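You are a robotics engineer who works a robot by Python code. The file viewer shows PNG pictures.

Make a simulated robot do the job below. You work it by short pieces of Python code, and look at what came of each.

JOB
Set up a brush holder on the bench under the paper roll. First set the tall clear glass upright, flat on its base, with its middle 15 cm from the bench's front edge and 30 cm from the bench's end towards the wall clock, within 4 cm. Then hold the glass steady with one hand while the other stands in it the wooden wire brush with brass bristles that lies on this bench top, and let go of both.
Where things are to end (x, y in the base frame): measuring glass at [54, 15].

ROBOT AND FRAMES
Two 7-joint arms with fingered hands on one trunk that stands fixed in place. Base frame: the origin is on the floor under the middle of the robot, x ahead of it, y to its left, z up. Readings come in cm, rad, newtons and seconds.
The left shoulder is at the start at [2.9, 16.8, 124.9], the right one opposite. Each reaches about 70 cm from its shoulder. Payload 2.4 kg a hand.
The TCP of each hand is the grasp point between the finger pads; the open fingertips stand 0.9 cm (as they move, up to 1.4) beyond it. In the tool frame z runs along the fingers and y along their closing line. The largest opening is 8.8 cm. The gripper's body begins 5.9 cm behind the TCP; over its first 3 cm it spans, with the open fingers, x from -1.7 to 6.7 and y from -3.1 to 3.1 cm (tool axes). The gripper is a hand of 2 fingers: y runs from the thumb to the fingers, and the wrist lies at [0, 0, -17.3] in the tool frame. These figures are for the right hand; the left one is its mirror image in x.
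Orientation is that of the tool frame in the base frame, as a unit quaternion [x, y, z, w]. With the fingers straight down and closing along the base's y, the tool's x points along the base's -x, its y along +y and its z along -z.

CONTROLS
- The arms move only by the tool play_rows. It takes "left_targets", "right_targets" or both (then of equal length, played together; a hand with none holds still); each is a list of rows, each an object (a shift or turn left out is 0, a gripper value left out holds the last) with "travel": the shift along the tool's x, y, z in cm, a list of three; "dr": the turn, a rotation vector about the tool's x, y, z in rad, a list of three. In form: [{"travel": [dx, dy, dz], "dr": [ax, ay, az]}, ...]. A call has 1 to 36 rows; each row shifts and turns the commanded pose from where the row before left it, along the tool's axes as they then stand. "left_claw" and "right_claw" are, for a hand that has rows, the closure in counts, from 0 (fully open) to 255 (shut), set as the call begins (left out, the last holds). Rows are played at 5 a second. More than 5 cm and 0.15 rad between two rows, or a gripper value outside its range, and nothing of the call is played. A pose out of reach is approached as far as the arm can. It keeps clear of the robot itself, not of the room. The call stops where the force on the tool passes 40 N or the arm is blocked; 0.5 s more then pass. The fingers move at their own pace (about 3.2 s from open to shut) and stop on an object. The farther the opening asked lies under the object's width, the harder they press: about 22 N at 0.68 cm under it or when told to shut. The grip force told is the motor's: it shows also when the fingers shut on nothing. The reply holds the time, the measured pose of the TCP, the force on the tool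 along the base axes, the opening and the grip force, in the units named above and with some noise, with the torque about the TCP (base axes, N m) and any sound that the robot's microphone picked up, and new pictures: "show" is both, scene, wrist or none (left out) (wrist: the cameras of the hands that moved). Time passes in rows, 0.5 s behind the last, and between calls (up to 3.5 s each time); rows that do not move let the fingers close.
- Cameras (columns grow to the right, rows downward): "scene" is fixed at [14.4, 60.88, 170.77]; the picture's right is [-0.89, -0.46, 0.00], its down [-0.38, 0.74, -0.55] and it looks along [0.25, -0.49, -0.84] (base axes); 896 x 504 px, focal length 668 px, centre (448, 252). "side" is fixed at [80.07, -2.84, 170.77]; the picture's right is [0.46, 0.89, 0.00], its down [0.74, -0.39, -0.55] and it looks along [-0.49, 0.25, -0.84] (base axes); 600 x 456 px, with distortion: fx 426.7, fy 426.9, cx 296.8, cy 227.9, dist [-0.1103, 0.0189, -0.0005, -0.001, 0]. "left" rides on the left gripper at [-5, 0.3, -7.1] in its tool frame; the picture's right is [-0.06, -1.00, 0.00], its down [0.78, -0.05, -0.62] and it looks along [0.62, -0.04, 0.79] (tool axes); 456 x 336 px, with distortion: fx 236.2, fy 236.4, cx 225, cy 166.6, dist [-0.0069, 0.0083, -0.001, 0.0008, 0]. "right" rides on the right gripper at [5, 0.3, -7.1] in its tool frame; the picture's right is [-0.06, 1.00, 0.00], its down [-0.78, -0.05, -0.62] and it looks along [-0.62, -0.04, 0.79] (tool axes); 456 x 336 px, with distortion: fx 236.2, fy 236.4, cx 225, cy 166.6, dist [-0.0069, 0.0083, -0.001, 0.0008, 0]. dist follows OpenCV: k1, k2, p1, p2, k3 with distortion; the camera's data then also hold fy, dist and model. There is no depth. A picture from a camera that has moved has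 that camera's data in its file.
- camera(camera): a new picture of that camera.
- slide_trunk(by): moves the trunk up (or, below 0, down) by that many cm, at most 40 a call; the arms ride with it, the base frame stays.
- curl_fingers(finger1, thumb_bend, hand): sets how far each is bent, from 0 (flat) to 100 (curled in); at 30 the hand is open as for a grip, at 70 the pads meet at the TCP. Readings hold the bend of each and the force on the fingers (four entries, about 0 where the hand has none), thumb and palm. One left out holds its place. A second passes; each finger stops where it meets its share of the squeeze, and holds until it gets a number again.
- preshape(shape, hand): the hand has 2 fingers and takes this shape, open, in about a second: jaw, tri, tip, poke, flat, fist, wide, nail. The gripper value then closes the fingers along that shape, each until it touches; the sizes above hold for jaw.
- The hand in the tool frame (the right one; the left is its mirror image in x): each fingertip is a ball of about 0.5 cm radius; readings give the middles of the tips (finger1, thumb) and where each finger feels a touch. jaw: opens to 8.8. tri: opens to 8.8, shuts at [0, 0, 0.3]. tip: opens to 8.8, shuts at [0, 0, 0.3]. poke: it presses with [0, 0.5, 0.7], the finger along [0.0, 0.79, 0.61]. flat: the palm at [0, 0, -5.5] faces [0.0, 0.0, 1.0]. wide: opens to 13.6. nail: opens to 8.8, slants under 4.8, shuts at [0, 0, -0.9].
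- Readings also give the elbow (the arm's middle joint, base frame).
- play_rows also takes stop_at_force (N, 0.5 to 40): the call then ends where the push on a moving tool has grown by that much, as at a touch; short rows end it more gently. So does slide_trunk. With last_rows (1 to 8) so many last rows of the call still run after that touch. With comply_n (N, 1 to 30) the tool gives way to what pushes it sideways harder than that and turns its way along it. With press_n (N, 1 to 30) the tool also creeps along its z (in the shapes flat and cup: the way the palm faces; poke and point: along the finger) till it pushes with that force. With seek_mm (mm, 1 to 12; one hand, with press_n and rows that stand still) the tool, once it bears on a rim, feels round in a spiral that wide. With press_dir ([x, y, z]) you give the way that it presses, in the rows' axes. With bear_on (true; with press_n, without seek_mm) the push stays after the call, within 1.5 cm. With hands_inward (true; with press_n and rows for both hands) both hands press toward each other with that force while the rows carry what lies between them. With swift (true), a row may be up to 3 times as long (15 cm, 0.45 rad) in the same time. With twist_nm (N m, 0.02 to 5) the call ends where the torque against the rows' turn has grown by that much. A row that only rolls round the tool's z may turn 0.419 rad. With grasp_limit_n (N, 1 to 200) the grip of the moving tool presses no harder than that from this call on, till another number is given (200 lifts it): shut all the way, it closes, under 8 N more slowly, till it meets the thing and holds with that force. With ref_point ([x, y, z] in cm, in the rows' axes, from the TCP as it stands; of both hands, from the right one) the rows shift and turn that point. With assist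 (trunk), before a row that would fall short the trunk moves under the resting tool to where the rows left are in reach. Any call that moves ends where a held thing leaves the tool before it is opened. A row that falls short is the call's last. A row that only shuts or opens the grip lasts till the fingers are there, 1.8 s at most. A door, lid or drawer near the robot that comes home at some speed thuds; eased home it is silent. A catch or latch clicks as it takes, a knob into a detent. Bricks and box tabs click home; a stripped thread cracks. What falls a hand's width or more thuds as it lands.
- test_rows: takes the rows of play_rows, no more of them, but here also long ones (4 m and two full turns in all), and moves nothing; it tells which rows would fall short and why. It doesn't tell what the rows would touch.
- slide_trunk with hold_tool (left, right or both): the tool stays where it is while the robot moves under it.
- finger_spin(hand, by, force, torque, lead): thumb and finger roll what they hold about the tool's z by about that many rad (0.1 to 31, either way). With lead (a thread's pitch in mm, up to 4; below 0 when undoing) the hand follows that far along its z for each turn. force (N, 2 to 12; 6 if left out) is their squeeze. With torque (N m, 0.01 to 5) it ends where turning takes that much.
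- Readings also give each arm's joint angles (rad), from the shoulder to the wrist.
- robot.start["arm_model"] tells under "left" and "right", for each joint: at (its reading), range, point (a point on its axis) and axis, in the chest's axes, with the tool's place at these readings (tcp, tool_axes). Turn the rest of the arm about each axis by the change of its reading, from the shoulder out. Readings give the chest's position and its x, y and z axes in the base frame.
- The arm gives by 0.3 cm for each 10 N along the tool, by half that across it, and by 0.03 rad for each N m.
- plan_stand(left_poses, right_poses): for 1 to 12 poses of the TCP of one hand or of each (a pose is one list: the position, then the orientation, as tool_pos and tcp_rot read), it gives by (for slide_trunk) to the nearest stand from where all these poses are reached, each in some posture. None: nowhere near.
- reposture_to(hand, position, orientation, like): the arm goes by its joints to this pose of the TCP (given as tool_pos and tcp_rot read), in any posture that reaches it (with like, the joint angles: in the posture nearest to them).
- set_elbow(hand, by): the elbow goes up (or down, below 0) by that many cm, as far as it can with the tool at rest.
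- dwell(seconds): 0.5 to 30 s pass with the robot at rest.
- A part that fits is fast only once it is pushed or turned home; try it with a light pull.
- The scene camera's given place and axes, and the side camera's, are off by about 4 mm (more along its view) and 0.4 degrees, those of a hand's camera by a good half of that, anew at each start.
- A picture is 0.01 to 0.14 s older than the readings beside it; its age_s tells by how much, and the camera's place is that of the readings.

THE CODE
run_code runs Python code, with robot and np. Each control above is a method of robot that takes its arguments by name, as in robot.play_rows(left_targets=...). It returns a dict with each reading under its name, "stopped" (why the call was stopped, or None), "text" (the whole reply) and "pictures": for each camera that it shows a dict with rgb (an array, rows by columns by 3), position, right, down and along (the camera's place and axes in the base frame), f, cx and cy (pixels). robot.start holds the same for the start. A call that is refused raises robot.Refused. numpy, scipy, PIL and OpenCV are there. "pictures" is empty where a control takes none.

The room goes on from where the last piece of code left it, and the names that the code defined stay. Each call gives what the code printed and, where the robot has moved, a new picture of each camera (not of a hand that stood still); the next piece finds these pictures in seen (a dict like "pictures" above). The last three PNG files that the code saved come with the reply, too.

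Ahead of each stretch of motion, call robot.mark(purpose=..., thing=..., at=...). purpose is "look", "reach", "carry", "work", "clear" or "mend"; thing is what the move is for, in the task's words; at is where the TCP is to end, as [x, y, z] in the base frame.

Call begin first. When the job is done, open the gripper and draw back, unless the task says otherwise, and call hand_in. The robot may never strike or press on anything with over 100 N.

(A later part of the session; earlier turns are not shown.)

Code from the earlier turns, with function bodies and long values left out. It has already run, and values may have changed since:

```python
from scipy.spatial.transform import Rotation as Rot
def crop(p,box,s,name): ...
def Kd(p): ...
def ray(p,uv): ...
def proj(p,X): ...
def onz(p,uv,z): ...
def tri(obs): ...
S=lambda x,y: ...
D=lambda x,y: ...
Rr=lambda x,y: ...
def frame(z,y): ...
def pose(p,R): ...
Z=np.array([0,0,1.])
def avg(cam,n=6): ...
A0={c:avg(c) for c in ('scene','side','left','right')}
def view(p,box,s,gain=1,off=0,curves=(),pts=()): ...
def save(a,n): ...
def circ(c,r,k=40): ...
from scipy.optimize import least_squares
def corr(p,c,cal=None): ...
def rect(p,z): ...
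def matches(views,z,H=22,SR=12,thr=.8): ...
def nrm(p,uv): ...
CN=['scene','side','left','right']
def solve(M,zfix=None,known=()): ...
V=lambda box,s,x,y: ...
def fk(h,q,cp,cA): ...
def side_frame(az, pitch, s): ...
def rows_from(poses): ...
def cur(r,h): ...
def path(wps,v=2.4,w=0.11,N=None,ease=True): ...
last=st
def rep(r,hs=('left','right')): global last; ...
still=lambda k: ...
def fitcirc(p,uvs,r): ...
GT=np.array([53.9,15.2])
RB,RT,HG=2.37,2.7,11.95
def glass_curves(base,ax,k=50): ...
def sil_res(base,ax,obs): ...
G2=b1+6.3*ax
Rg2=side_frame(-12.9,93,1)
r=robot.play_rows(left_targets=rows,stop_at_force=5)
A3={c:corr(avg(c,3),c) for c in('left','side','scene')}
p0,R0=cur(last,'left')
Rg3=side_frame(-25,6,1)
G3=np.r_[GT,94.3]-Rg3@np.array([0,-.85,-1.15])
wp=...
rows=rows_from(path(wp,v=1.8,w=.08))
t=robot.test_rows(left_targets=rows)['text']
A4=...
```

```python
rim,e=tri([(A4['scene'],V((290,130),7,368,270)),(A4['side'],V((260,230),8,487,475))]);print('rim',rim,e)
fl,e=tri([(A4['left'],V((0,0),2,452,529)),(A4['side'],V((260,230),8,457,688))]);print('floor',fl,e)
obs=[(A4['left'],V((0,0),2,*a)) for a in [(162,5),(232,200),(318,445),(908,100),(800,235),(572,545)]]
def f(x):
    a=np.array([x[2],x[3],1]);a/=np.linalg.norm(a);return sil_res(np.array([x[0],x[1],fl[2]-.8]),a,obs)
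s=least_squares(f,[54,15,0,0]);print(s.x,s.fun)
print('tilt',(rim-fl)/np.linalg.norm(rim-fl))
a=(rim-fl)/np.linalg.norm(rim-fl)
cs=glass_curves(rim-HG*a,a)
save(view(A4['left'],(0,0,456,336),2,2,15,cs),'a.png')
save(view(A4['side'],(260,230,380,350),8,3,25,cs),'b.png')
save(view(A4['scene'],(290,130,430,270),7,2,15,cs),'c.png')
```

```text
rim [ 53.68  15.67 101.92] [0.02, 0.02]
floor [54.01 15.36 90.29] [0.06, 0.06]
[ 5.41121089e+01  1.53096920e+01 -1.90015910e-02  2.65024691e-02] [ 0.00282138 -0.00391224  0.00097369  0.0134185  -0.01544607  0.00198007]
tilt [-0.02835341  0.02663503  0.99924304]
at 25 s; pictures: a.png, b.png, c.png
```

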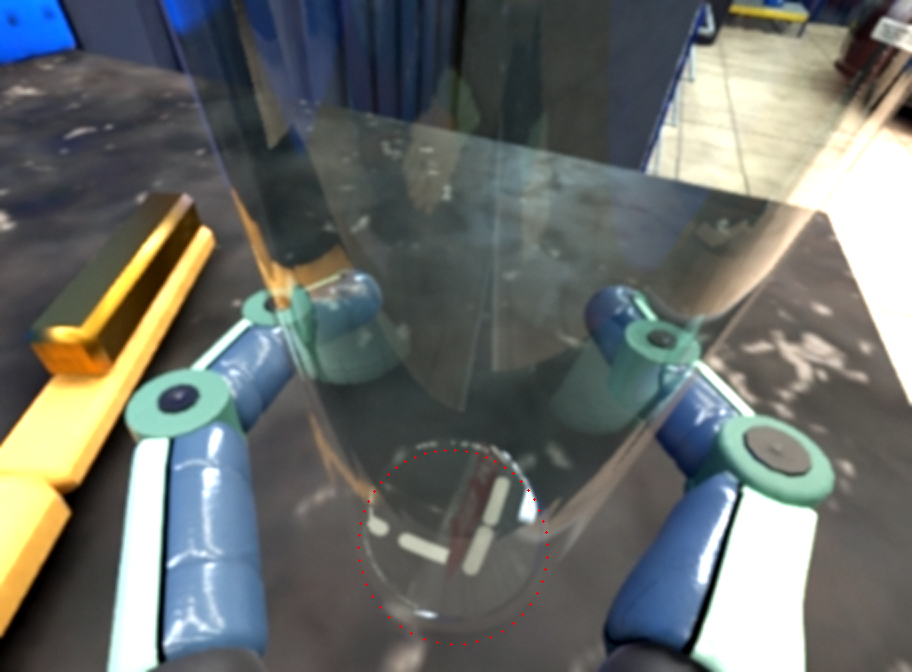

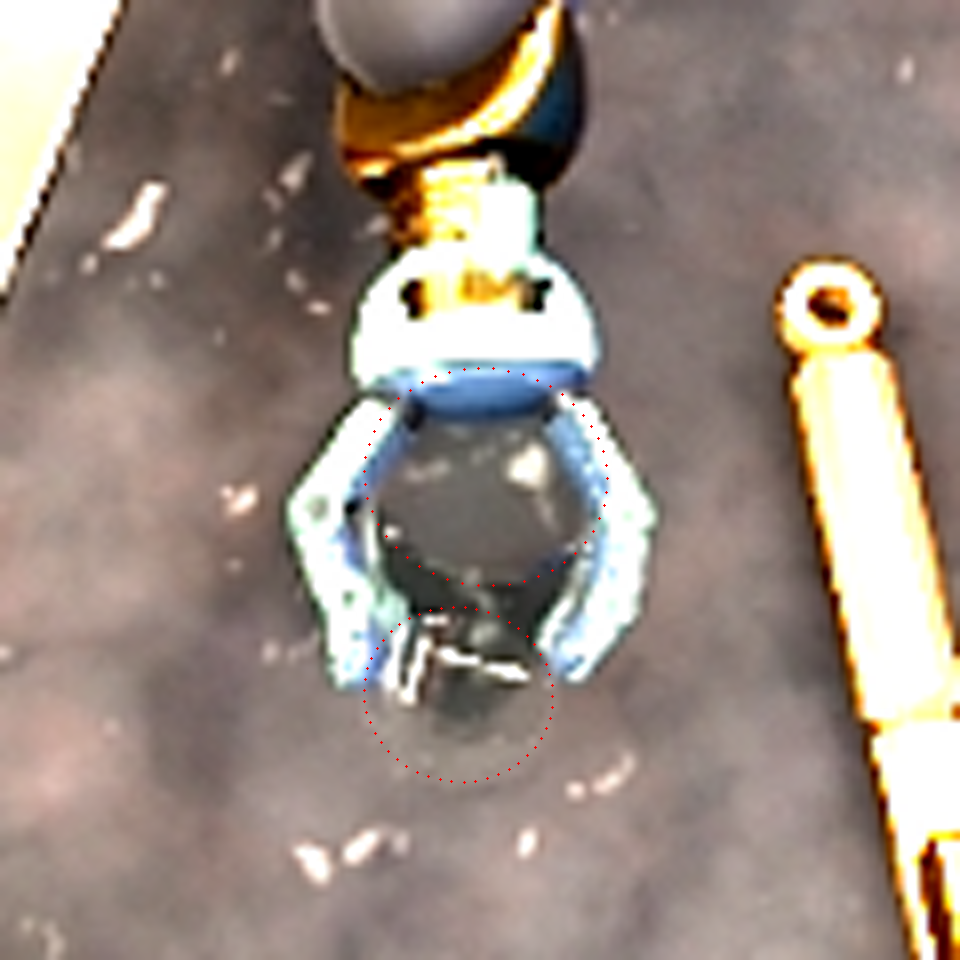

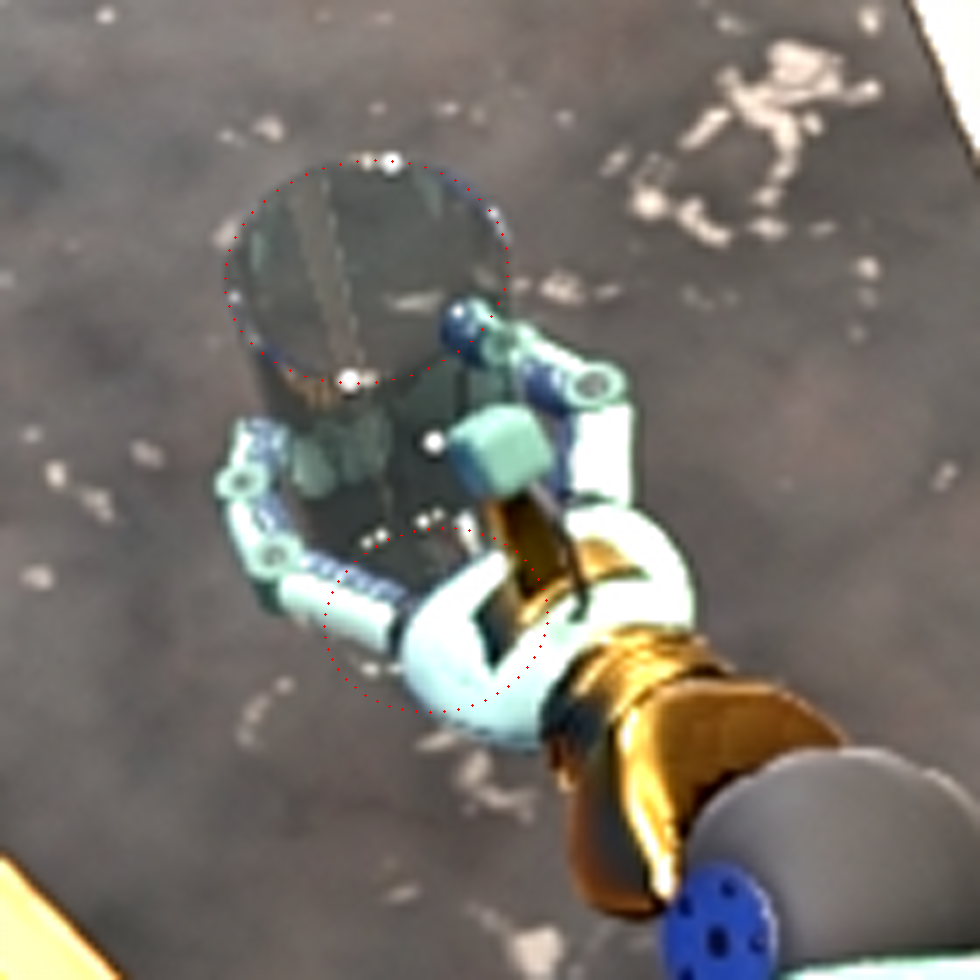

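```python
p0,R0=cur(last,'left')
a=np.array([-.024,.026,1]);a/=np.linalg.norm(a)
Rc=Rot.from_rotvec(np.cross(a,Z)).as_matrix()
R1=Rc@R0
pe=p0+[-0.05,-0.1,-2.35]
robot.mark(purpose='carry',thing='tall clear glass',at=pe.tolist())
ps=path([(p0,R0),(p0+[-.05,-.1,-1.5],R1)],N=4,ease=False)+path([(p0+[-.05,-.1,-1.5],R1),(pe,R1)],N=5,ease=False)[1:]
rep(robot.play_rows(left_targets=rows_from(ps),stop_at_force=3),['left'])
```

```text
t 28.0 stopped: stopped in row 9 (left hand): the force on the tool changed by as much as was asked; the commanded pose now lies on the row's line, as far along as the tool got chest [2.13, 0.04, 116.16]
left
  tool_pos=[55.35, 15.44, 94.08]
  tcp_rot=[0.165, 0.736, -0.14, 0.642]
  ft_force=[0.4, 0.0, 0.5]
  ft_torque=[0.02, 0.02, 0.01]
  opening=3.61
  grasp_force=7.1
  finger forces=[8.1, 0.0, 0.1, 0.1, 7.6, 0.1]
  fingertips=[[-0.04, 1.72, 0.41], [0.0, -3.2, 0.16]]
  joint angles=[0.621, 0.714, -0.749, 1.552, 0.248, -0.157, 2.192]
  elbow=[16.83, 33.24, 98.58]
 * left_touch [[-0.01, 1.41, 0.16], [-0.06, -2.95, -0.66]]
 * left joints allow a turn about the tool's z of [6.283, -2.618]
 * stopped in row 9 (left hand) the force on the tool changed by as much as was asked; the commanded pose now lies on the row's line, as far along as the tool got
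at 28 s; pictures: scene, left, side
```

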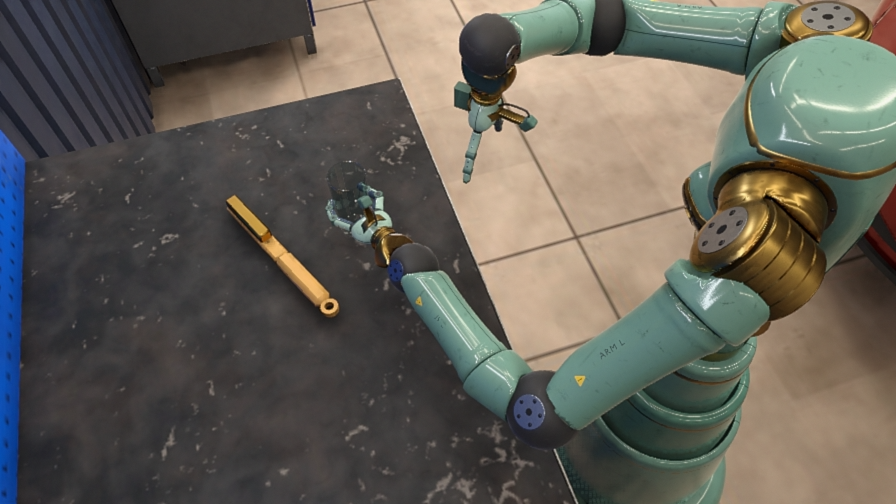

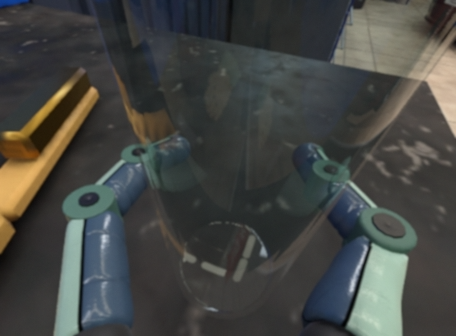

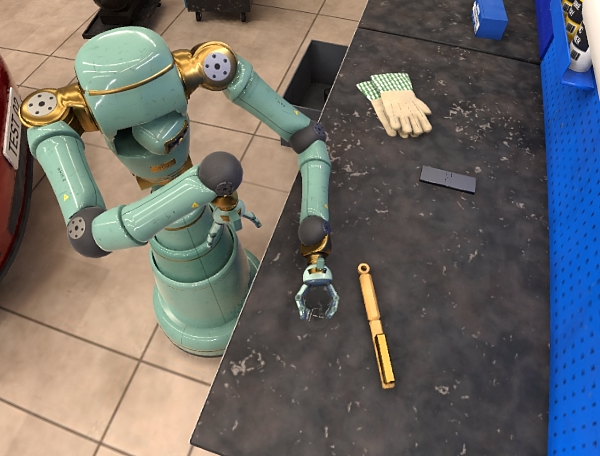

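```python
robot.mark(purpose='clear',thing='tall clear glass',at=cur(last,'left')[0].tolist())
rep(robot.play_rows(left_targets=still(1),left_claw=0),['left'])
A5r={c:avg(c,4) for c in CN}
A5={c:corr(A5r[c],c) for c in CN}
cs=glass_curves([53.8,15.35,87.95],Z)
save(view(A5['left'],(0,0,456,336),2,2,15,cs),'a.png')
save(view(A5['side'],(260,230,380,350),8,2,15,cs),'b.png')
save(view(A5['scene'],(290,130,430,270),7,2,15,cs),'c.png')
```

```text
t 29.3 stopped: None chest [2.14, 0.04, 116.15]
left
  tool_pos=[55.34, 15.43, 94.05]
  tcp_rot=[0.164, 0.736, -0.139, 0.642]
  ft_force=[0.2, 0.2, 0.8]
  ft_torque=[0.02, -0.01, 0.0]
  opening=8.67
  grasp_force=0.1
  finger forces=[0.0, 0.0, 0.0, 0.0, 0.1, 0.0]
  fingertips=[[-0.02, 4.88, 0.3], [-0.08, -5.03, 0.31]]
  joint angles=[0.62, 0.714, -0.749, 1.552, 0.248, -0.157, 2.192]
  elbow=[16.85, 32.85, 98.42]
 * left_mean force [-0.05, -0.12, 0.67]
 * right_mean force [-0.38, -0.06, -0.12]
 * left joints allow a turn about the tool's z of [6.283, -2.618]
at 29 s; pictures: scene, left, side, a.png, b.png, c.png
```

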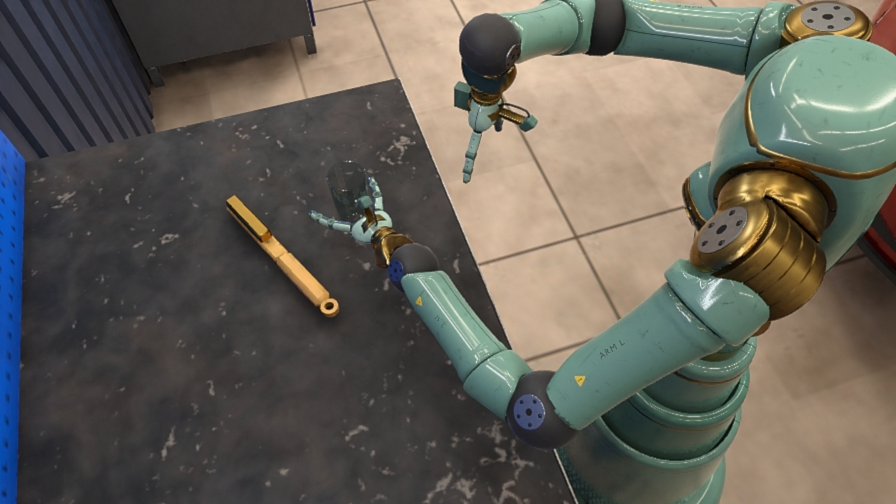

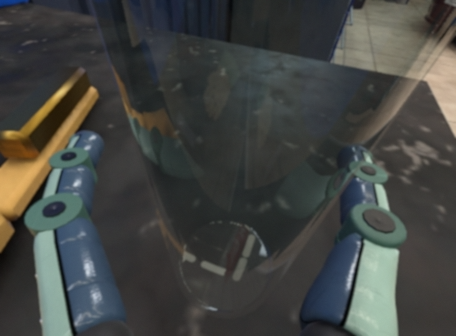

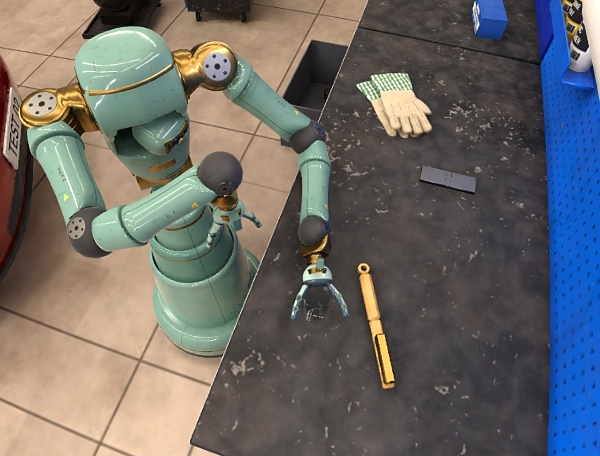

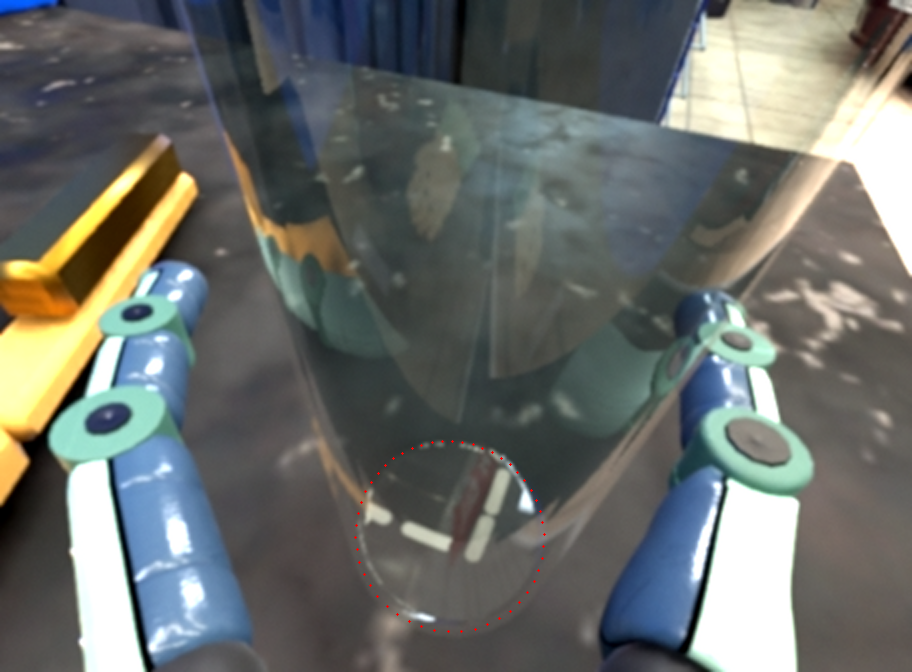

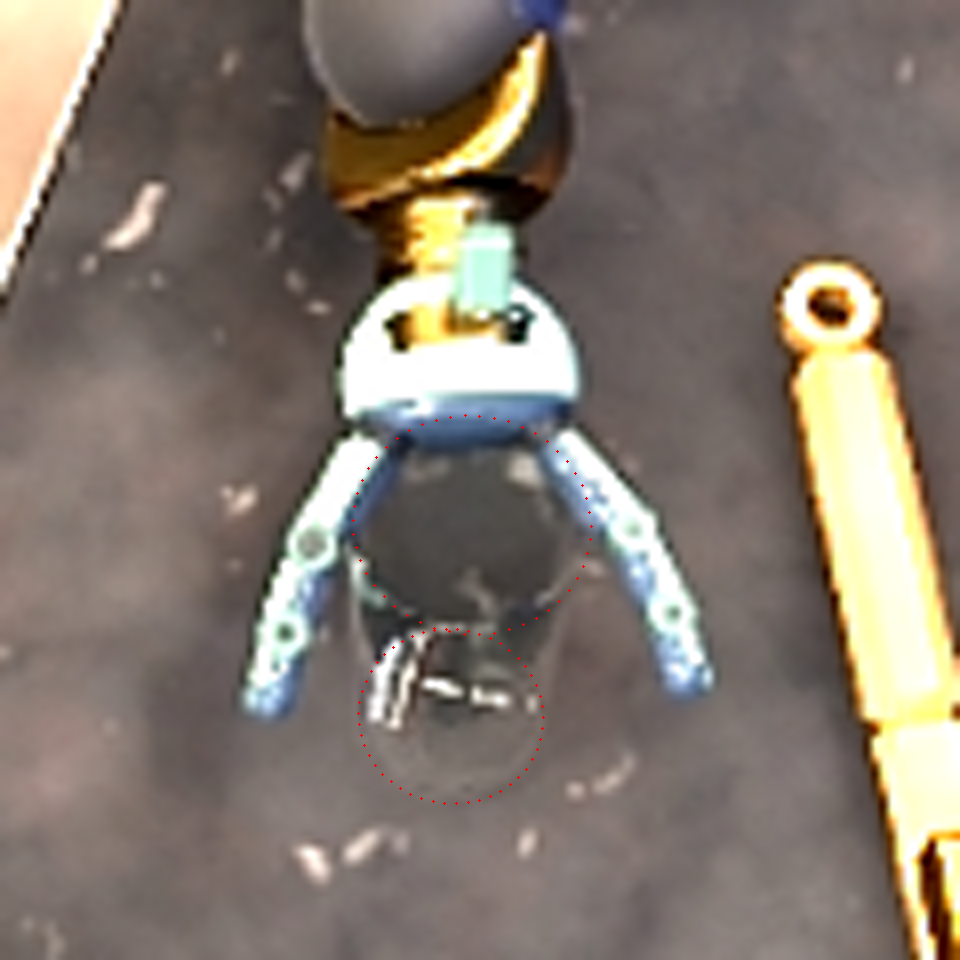

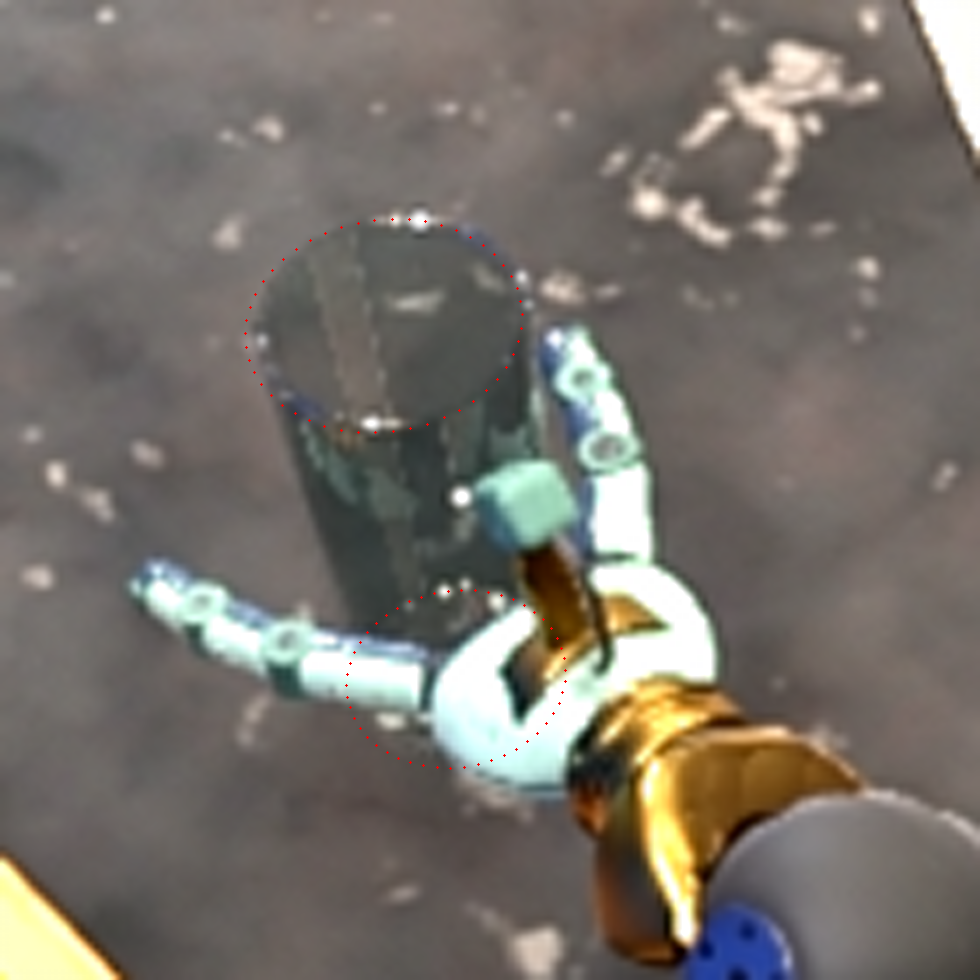

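```python
GL=np.array([53.72,15.33])
sc,sd,rc=[corr(A0[c],c) for c in('scene','side','right')]
ring,_=tri([(sc,S(836,882)),(sd,D(237,125)),(rc,Rr(792,195))]);far,_=tri([(sc,S(146,126)),(sd,D(424,920))]);print(ring,far)
u=far-ring;u[2]=0;u/=np.linalg.norm(u);n=np.array([-u[1],u[0],0]);hb=np.degrees(np.arctan2(u[1],u[0]))
gb=ring+u*9.8;gb[2]=89.2;Rb=side_frame(hb,58,1);print(gb,hb)
preb=gb-4.5*Rb[:,2]
Rh=side_frame(55,20,1)
H=np.r_[GL,94.8]-Rh@np.array([0,-.5,-1.45]);print(H)
preh=H-9*Rh[:,2]
p0,R0=cur(last,'left')
P1=(np.array([49.6,17.5,96]),side_frame(-25,12,1))
lw=[P1,(np.array([49,23,97.5]),side_frame(-23,33,1)),(np.array([53.5,27,95.5]),side_frame(hb,53,1)),(preb,Rb)]
rw=[cur(last,'right'),(np.array([44,6,101]),side_frame(30,50,1)),(preh,Rh)]
print(robot.test_rows(left_targets=rows_from([(p0,R0)]+lw+[(gb,Rb)]))['text'])
print(robot.test_rows(right_targets=rows_from(rw+[(H,Rh)]))['text'])
# clearance between the two hands along the way
def blobs(p,R,h):
    sx=1 if h=='right' else -1
    L=[([0,4.9,.3],.7),([0,-4.9,.3],.7),([0,4,-3],1),([0,-4,-3],1),([0,0,-7.5],3.3),([5.5*sx,0,-7.5],1.6),([0,0,-13],3.2),([0,0,-17.3],3.7)]
    return [(p+R@np.array(a),r) for a,r in L]
def gap(lp,rp): return min(np.linalg.norm(a-b)-r-s for a,r in blobs(*lp,'left') for b,s in blobs(*rp,'right'))
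LPs=path(lw,N=18);RPs=path(rw,N=18)
print([round(gap(a,b),1) for a,b in zip(LPs,RPs)])
```

```text
[49.03 29.53 90.06] [71.89 20.93 90.98]
[58.20239317 26.0793184  89.2       ] -20.616449028395905
[54.09195302 16.73292736 94.30407079]
every row is in reach
left fingertips at the last pose, as now bent (base frame): [[60.2, 30.5, 89.0], [56.7, 21.3, 88.9]]
every row is in reach
right fingertips at the last pose, as now bent (base frame): [[50.2, 19.8, 94.3], [58.3, 14.0, 94.4]]
[np.float64(8.5), np.float64(8.4), np.float64(8.5), np.float64(8.6), np.float64(8.6), np.float64(8.6), np.float64(8.8), np.float64(9.0), np.float64(9.4), np.float64(10.1), np.float64(11.0), np.float64(11.9), np.float64(12.5), np.float64(12.7), np.float64(12.5), np.float64(12.2), np.float64(12.0), np.float64(11.8), np.float64(11.7)]
at 29 s; pictures: scene, side
```

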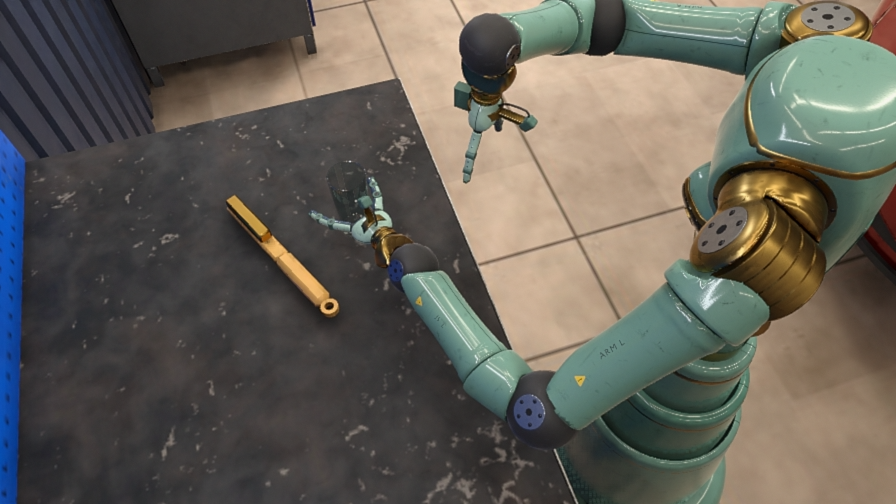

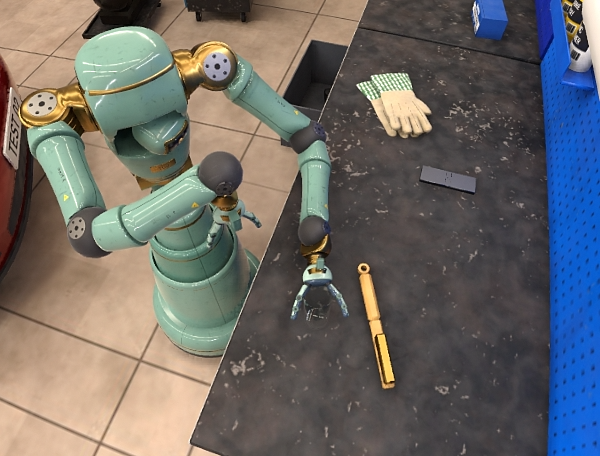

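```python
gb=gb+0.4*n;preb=gb-4.5*Rb[:,2];lw[-1]=(preb,Rb)
robot.mark(purpose='clear',thing='tall clear glass',at=P1[0].tolist())
r=robot.play_rows(left_targets=rows_from(path([cur(last,'left'),P1],N=5)));rep(r,['left'])
if not r['stopped']:
    robot.mark(purpose='reach',thing='wooden wire brush (left hand) and tall clear glass (right hand)',at=gb.tolist())
    lw[0]=cur(last,'left');rw[0]=cur(last,'right')
    rep(robot.play_rows(left_targets=rows_from(path(lw,N=18)),right_targets=rows_from(path(rw,N=18)),left_claw=90,right_claw=0))
    A6r={c:avg(c,4) for c in CN};A6={c:corr(A6r[c],c) for c in CN}
    cs=glass_curves(np.r_[GL,87.95],Z)
    line=[np.array([ring+u*s+[0,0,.45-.04*s] for s in np.arange(2,11.5,.25)])]
    save(view(A6['left'],(0,0,456,336),2,1,0,line),'a.png')
    save(view(A6['right'],(0,0,456,336),2,2,15,cs),'b.png')
```

```text
t 30.7 stopped: None chest [2.06, 0.2, 115.91]
left
  tool_pos=[49.73, 17.42, 96.02]
  tcp_rot=[0.168, 0.756, -0.134, 0.618]
  ft_force=[-0.5, 0.1, 0.2]
  ft_torque=[0.02, 0.02, -0.01]
  opening=8.67
  grasp_force=0.0
  finger forces=[0.0, 0.0, 0.1, 0.0, 0.0, 0.1]
  fingertips=[[-0.02, 4.88, 0.3], [-0.08, -5.03, 0.31]]
  joint angles=[0.45, 0.913, -0.635, 1.876, 0.284, -0.305, 2.243]
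  elbow=[12.04, 37.03, 100.34]
 * left joints allow a turn about the tool's z of [6.283, -2.443]
t 35.4 stopped: None chest [2.21, 0.19, 116.1]
left
  tool_pos=[55.98, 27.28, 93.01]
  tcp_rot=[0.176, 0.945, -0.051, 0.271]
  ft_force=[0.7, -0.5, 0.1]
  ft_torque=[0.0, -0.03, 0.02]
  opening=5.69
  grasp_force=0.1
  finger forces=[0.0, 0.0, 0.1, 0.2, 0.0, 0.0]
  fingertips=[[-0.06, 3.36, 0.29], [0.01, -3.39, 0.3]]
  joint angles=[1.197, 0.829, -1.098, 1.192, 1.295, -1.025, 1.48]
  elbow=[22.49, 35.18, 108.3]
right
  tool_pos=[49.16, 9.79, 97.62]
  tcp_rot=[-0.379, 0.725, 0.265, 0.51]
  ft_force=[-0.1, -0.4, 0.3]
  ft_torque=[-0.01, 0.04, 0.0]
  opening=8.79
  grasp_force=0.0
  finger forces=[0.1, 0.0, 0.0, 0.0, 0.0, 0.1]
  fingertips=[[0.0, 4.84, 0.41], [-0.03, -5.02, 0.24]]
  joint angles=[1.213, 0.429, -1.44, 1.613, 0.613, -0.367, -0.969]
  elbow=[27.06, -25.56, 105.6]
 * left joints allow a turn about the tool's z of [4.363, -1.571]
 * right joints allow a turn about the tool's z of [4.014, -4.363]
at 35 s; pictures: scene, right, left, side, a.png, b.png
```

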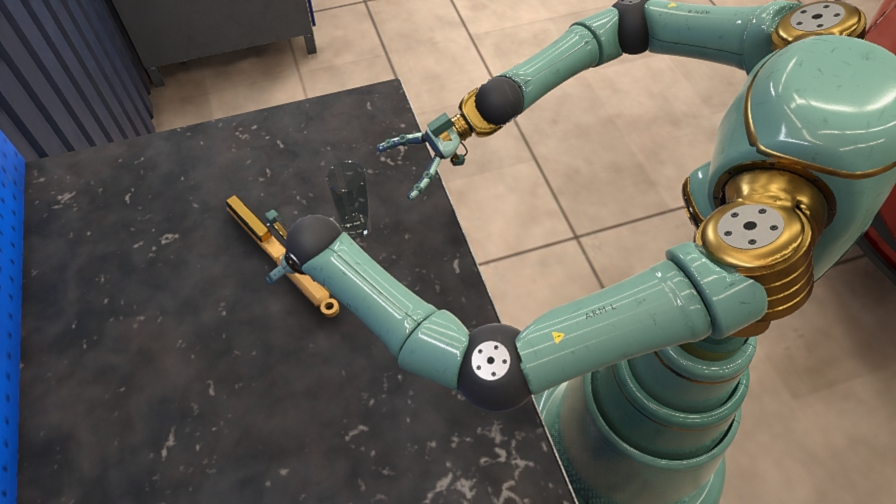

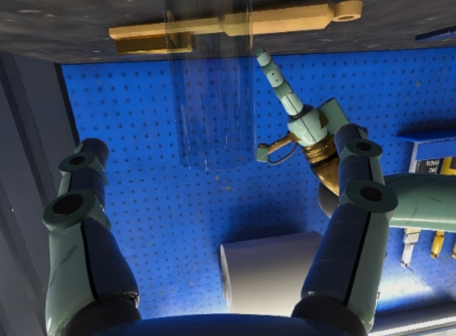

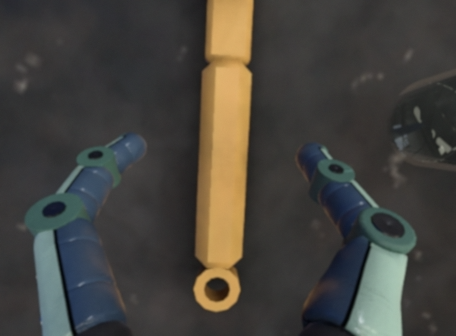

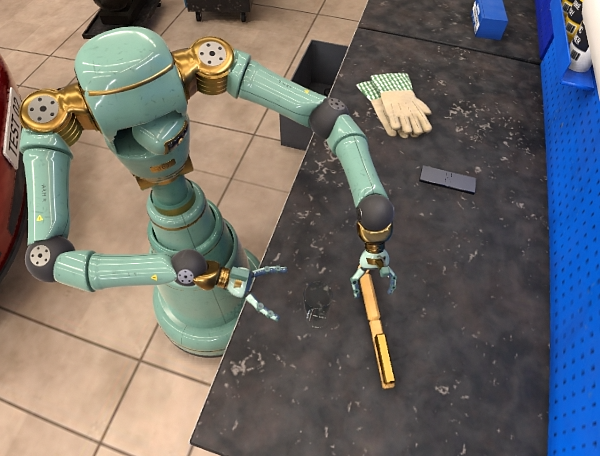

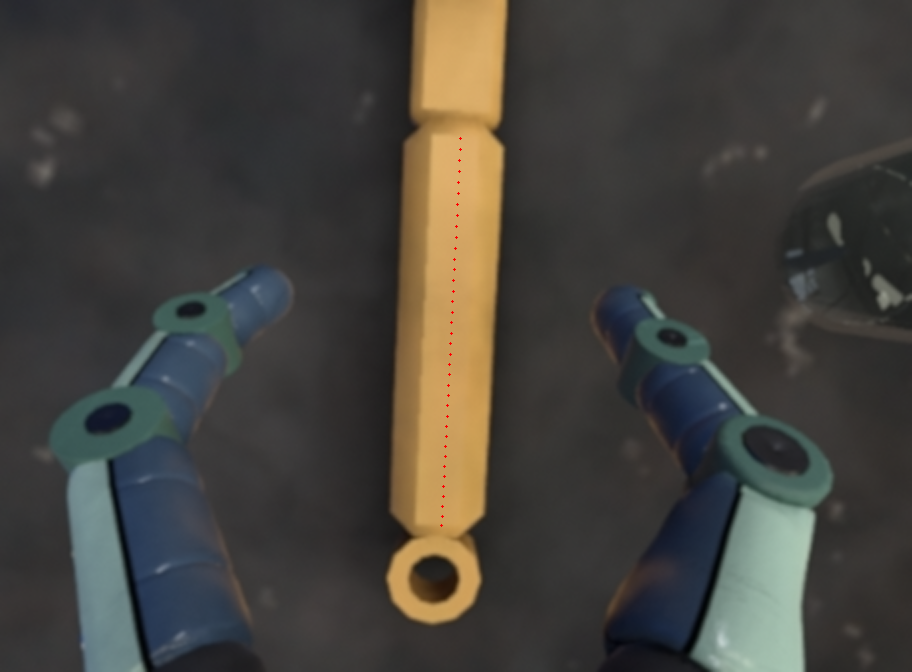

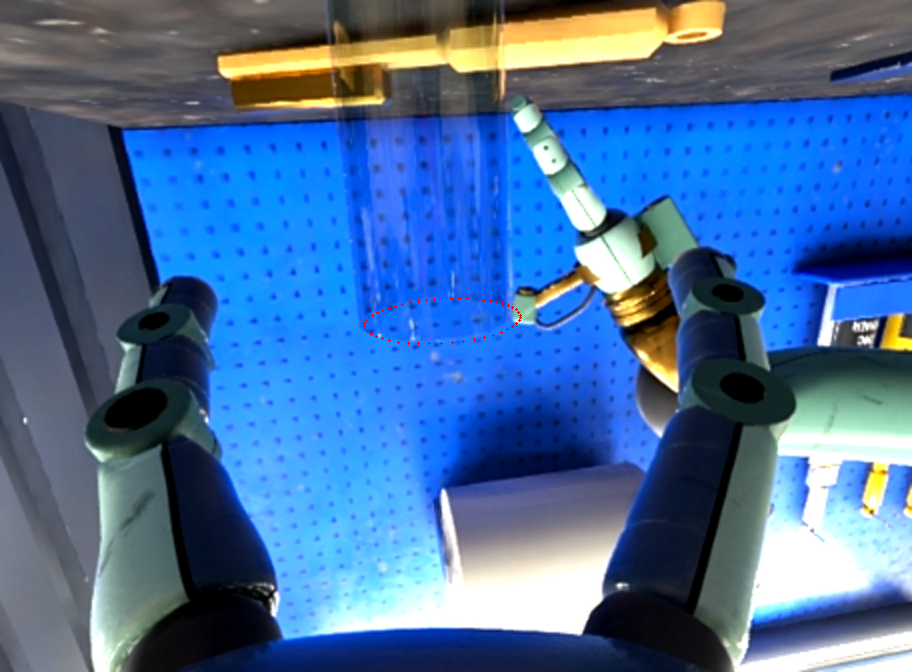

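```python
robot.mark(purpose='reach',thing='tall clear glass',at=H.tolist())
H2=H+Rh@np.array([0,-.1,0])
r=robot.play_rows(right_targets=rows_from(path([cur(last,'right'),(H2,Rh)],N=8)));rep(r,['right'])
p,R=cur(last,'right');print('glass in tool',R.T@(np.r_[GL,p[2]+.5]-p))
if not r['stopped'] and max(r['right_finger forces'])<.5:
    rep(robot.play_rows(right_targets=still(2),right_claw=255,grasp_limit_n=5),['right'])
    A7={c:corr(avg(c,4),c) for c in CN}
    cs=glass_curves(np.r_[GL,87.95],Z)
    save(view(A7['side'],(260,230,380,350),8,2,15,cs),'b.png')
    save(view(A7['scene'],(290,130,430,270),7,2,15,cs),'c.png')
```

```text
t 37.9 stopped: None chest [2.13, 0.19, 116.03]
right
  tool_pos=[54.15, 16.49, 94.21]
  tcp_rot=[-0.38, 0.728, 0.266, 0.506]
  ft_force=[0.2, 0.9, 0.7]
  ft_torque=[-0.03, 0.0, -0.01]
  opening=8.79
  grasp_force=0.1
  finger forces=[0.0, 0.0, 0.1, 0.0, 0.0, 0.1]
  fingertips=[[0.0, 4.84, 0.41], [-0.03, -5.02, 0.24]]
  joint angles=[1.339, 0.066, -1.686, 1.04, 0.833, -0.101, -1.014]
  elbow=[29.53, -15.7, 107.79]
 * right joints allow a turn about the tool's z of [4.712, -4.712]
glass in tool [-0.05371203 -0.30681047 -1.29749079]
t 41.2 stopped: None chest [2.14, 0.19, 116.03]
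right
  tool_pos=[54.16, 16.49, 94.24]
  tcp_rot=[-0.378, 0.728, 0.265, 0.506]
  ft_force=[1.0, 0.0, 0.4]
  ft_torque=[-0.01, 0.04, 0.02]
  opening=3.8
  grasp_force=4.9
  finger forces=[5.8, 0.0, 0.0, 0.0, 5.4, 0.0]
  fingertips=[[0.04, 1.8, 0.37], [0.03, -3.33, 0.28]]
  joint angles=[1.339, 0.068, -1.686, 1.04, 0.833, -0.101, -1.014]
  elbow=[29.53, -15.7, 107.79]
 * left_mean force [-0.13, 0.07, 0.06]
 * right_mean force [0.02, 0.1, -0.08]
 * right_touch [[0.05, 1.46, 0.36], [-0.04, -2.97, -1.21]]
 * right joints allow a turn about the tool's z of [4.712, -4.712]
at 41 s; pictures: scene, right, side, b.png, c.png
```

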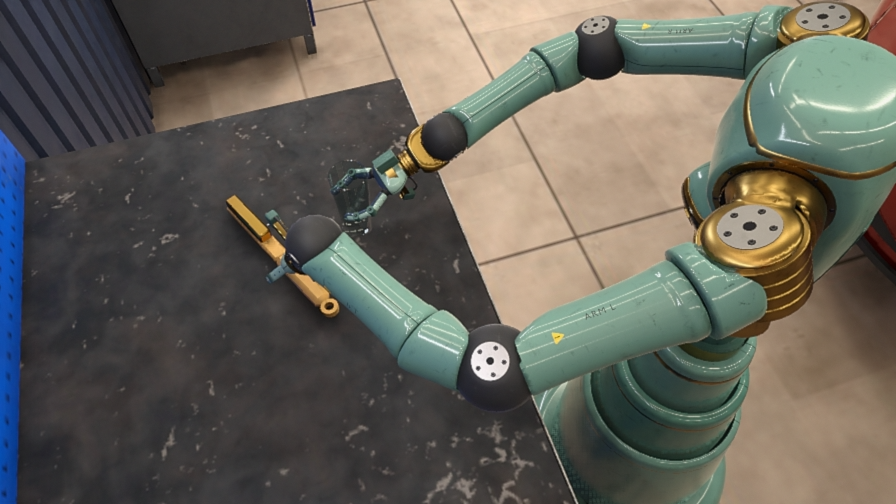

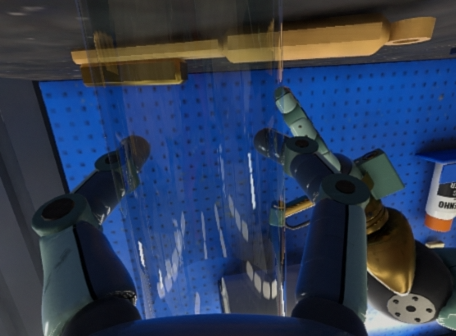

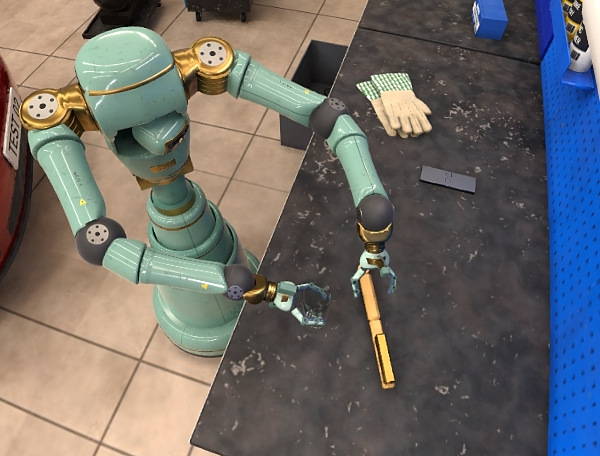

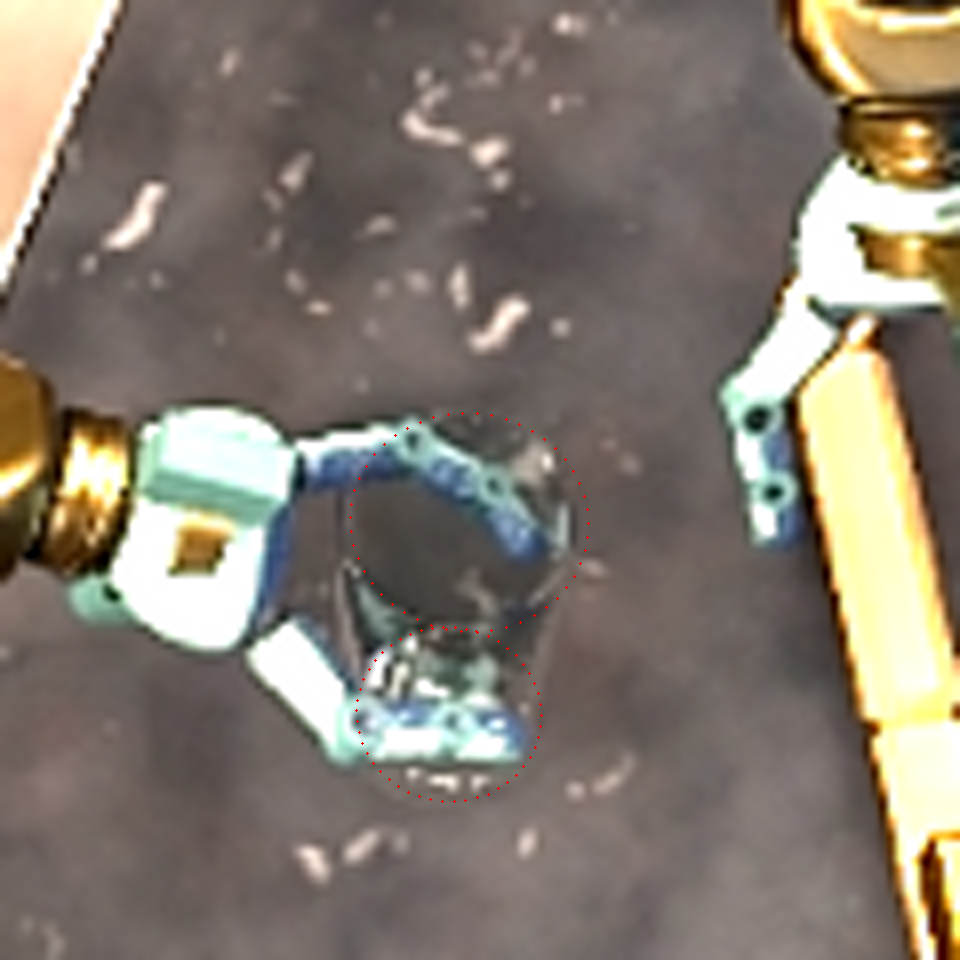

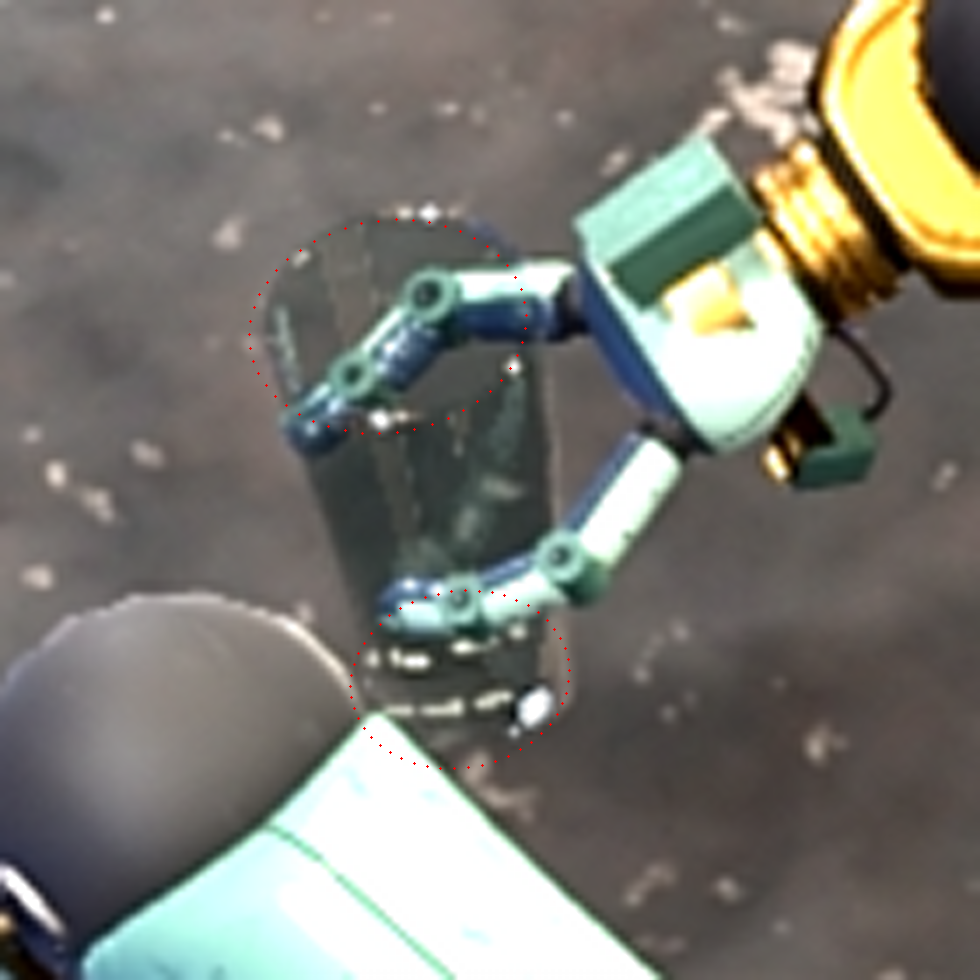

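```python
c1=onz(A6['left'],V((0,0),2,454,150),89.5);c2=onz(A6['left'],V((0,0),2,438,510),89.85)
print(c1,c2,(c1-ring)@u,(c1-ring)@n,(c2-ring)@n)
gb=ring+u*10.0+n*(0.12+0.4);gb[2]=89.1
robot.mark(purpose='reach',thing='wooden wire brush',at=gb.tolist())
r=robot.play_rows(left_targets=rows_from(path([cur(last,'left'),(gb,Rb)],N=5)),stop_at_force=5);rep(r,['left'])
if not r['stopped']:
    rep(robot.play_rows(left_targets=still(2),left_claw=255,grasp_limit_n=15))
    save(view(avg('left',3),(0,0,456,336),2),'a.png')
    save(view(avg('right',3),(0,0,456,168),3,1.5),'b.png')
```

```text
[59.49953095 25.73426881 89.5       ] [51.04316682 28.87645444 89.85      ] 11.135562649551229 0.1337835623834867 0.0971653926973571
t 44.1 stopped: None chest [2.15, 0.18, 116.03]
left
  tool_pos=[58.62, 26.62, 88.99]
  tcp_rot=[0.172, 0.947, -0.048, 0.268]
  ft_force=[0.0, 0.2, 0.1]
  ft_torque=[0.0, -0.01, 0.02]
  opening=5.69
  grasp_force=0.1
  finger forces=[0.0, 0.0, 0.1, 0.0, 0.0, 0.1]
  fingertips=[[-0.06, 3.36, 0.29], [0.01, -3.39, 0.3]]
  joint angles=[1.187, 0.66, -1.096, 0.902, 1.3, -0.948, 1.339]
  elbow=[24.65, 31.45, 107.01]
 * right_touch [[-0.04, 1.57, 0.37], [0.02, -2.99, -1.22]]
 * left joints allow a turn about the tool's z of [4.363, -1.745]
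t 46.9 stopped: None chest [2.16, 0.18, 116.03]
left
  tool_pos=[58.63, 26.63, 88.97]
  tcp_rot=[0.172, 0.947, -0.048, 0.268]
  ft_force=[-0.4, 0.4, 0.3]
  ft_torque=[0.0, -0.03, 0.01]
  opening=1.99
  grasp_force=14.6
  finger forces=[13.5, 0.1, 0.0, 0.0, 13.5, 0.1]
  fingertips=[[0.01, 0.22, 0.23], [0.0, -2.74, 0.35]]
  joint angles=[1.187, 0.66, -1.096, 0.901, 1.3, -0.948, 1.339]
  elbow=[24.65, 31.45, 107.01]
right
  tool_pos=[54.16, 16.5, 94.24]
  tcp_rot=[-0.379, 0.728, 0.265, 0.506]
  ft_force=[1.0, -0.3, -0.3]
  ft_torque=[0.01, 0.04, 0.02]
  opening=3.8
  grasp_force=5.3
  finger forces=[5.8, 0.1, 0.0, 0.0, 5.4, 0.0]
  fingertips=[[0.04, 1.8, 0.37], [0.03, -3.33, 0.28]]
  joint angles=[1.337, 0.068, -1.684, 1.04, 0.833, -0.103, -1.014]
  elbow=[29.53, -15.7, 107.79]
 * left_mean force [0.07, -0.1, 0.0]
 * left_touch [[-0.01, 0.02, 0.24], [-0.03, -2.37, 0.31]]
 * right_mean force [0.09, -0.08, 0.0]
 * right_touch [[0.02, 1.59, 0.32], [0.06, -2.97, -1.18]]
 * left joints allow a turn about the tool's z of [4.363, -1.745]
at 47 s; pictures: scene, left, side, a.png, b.png
```

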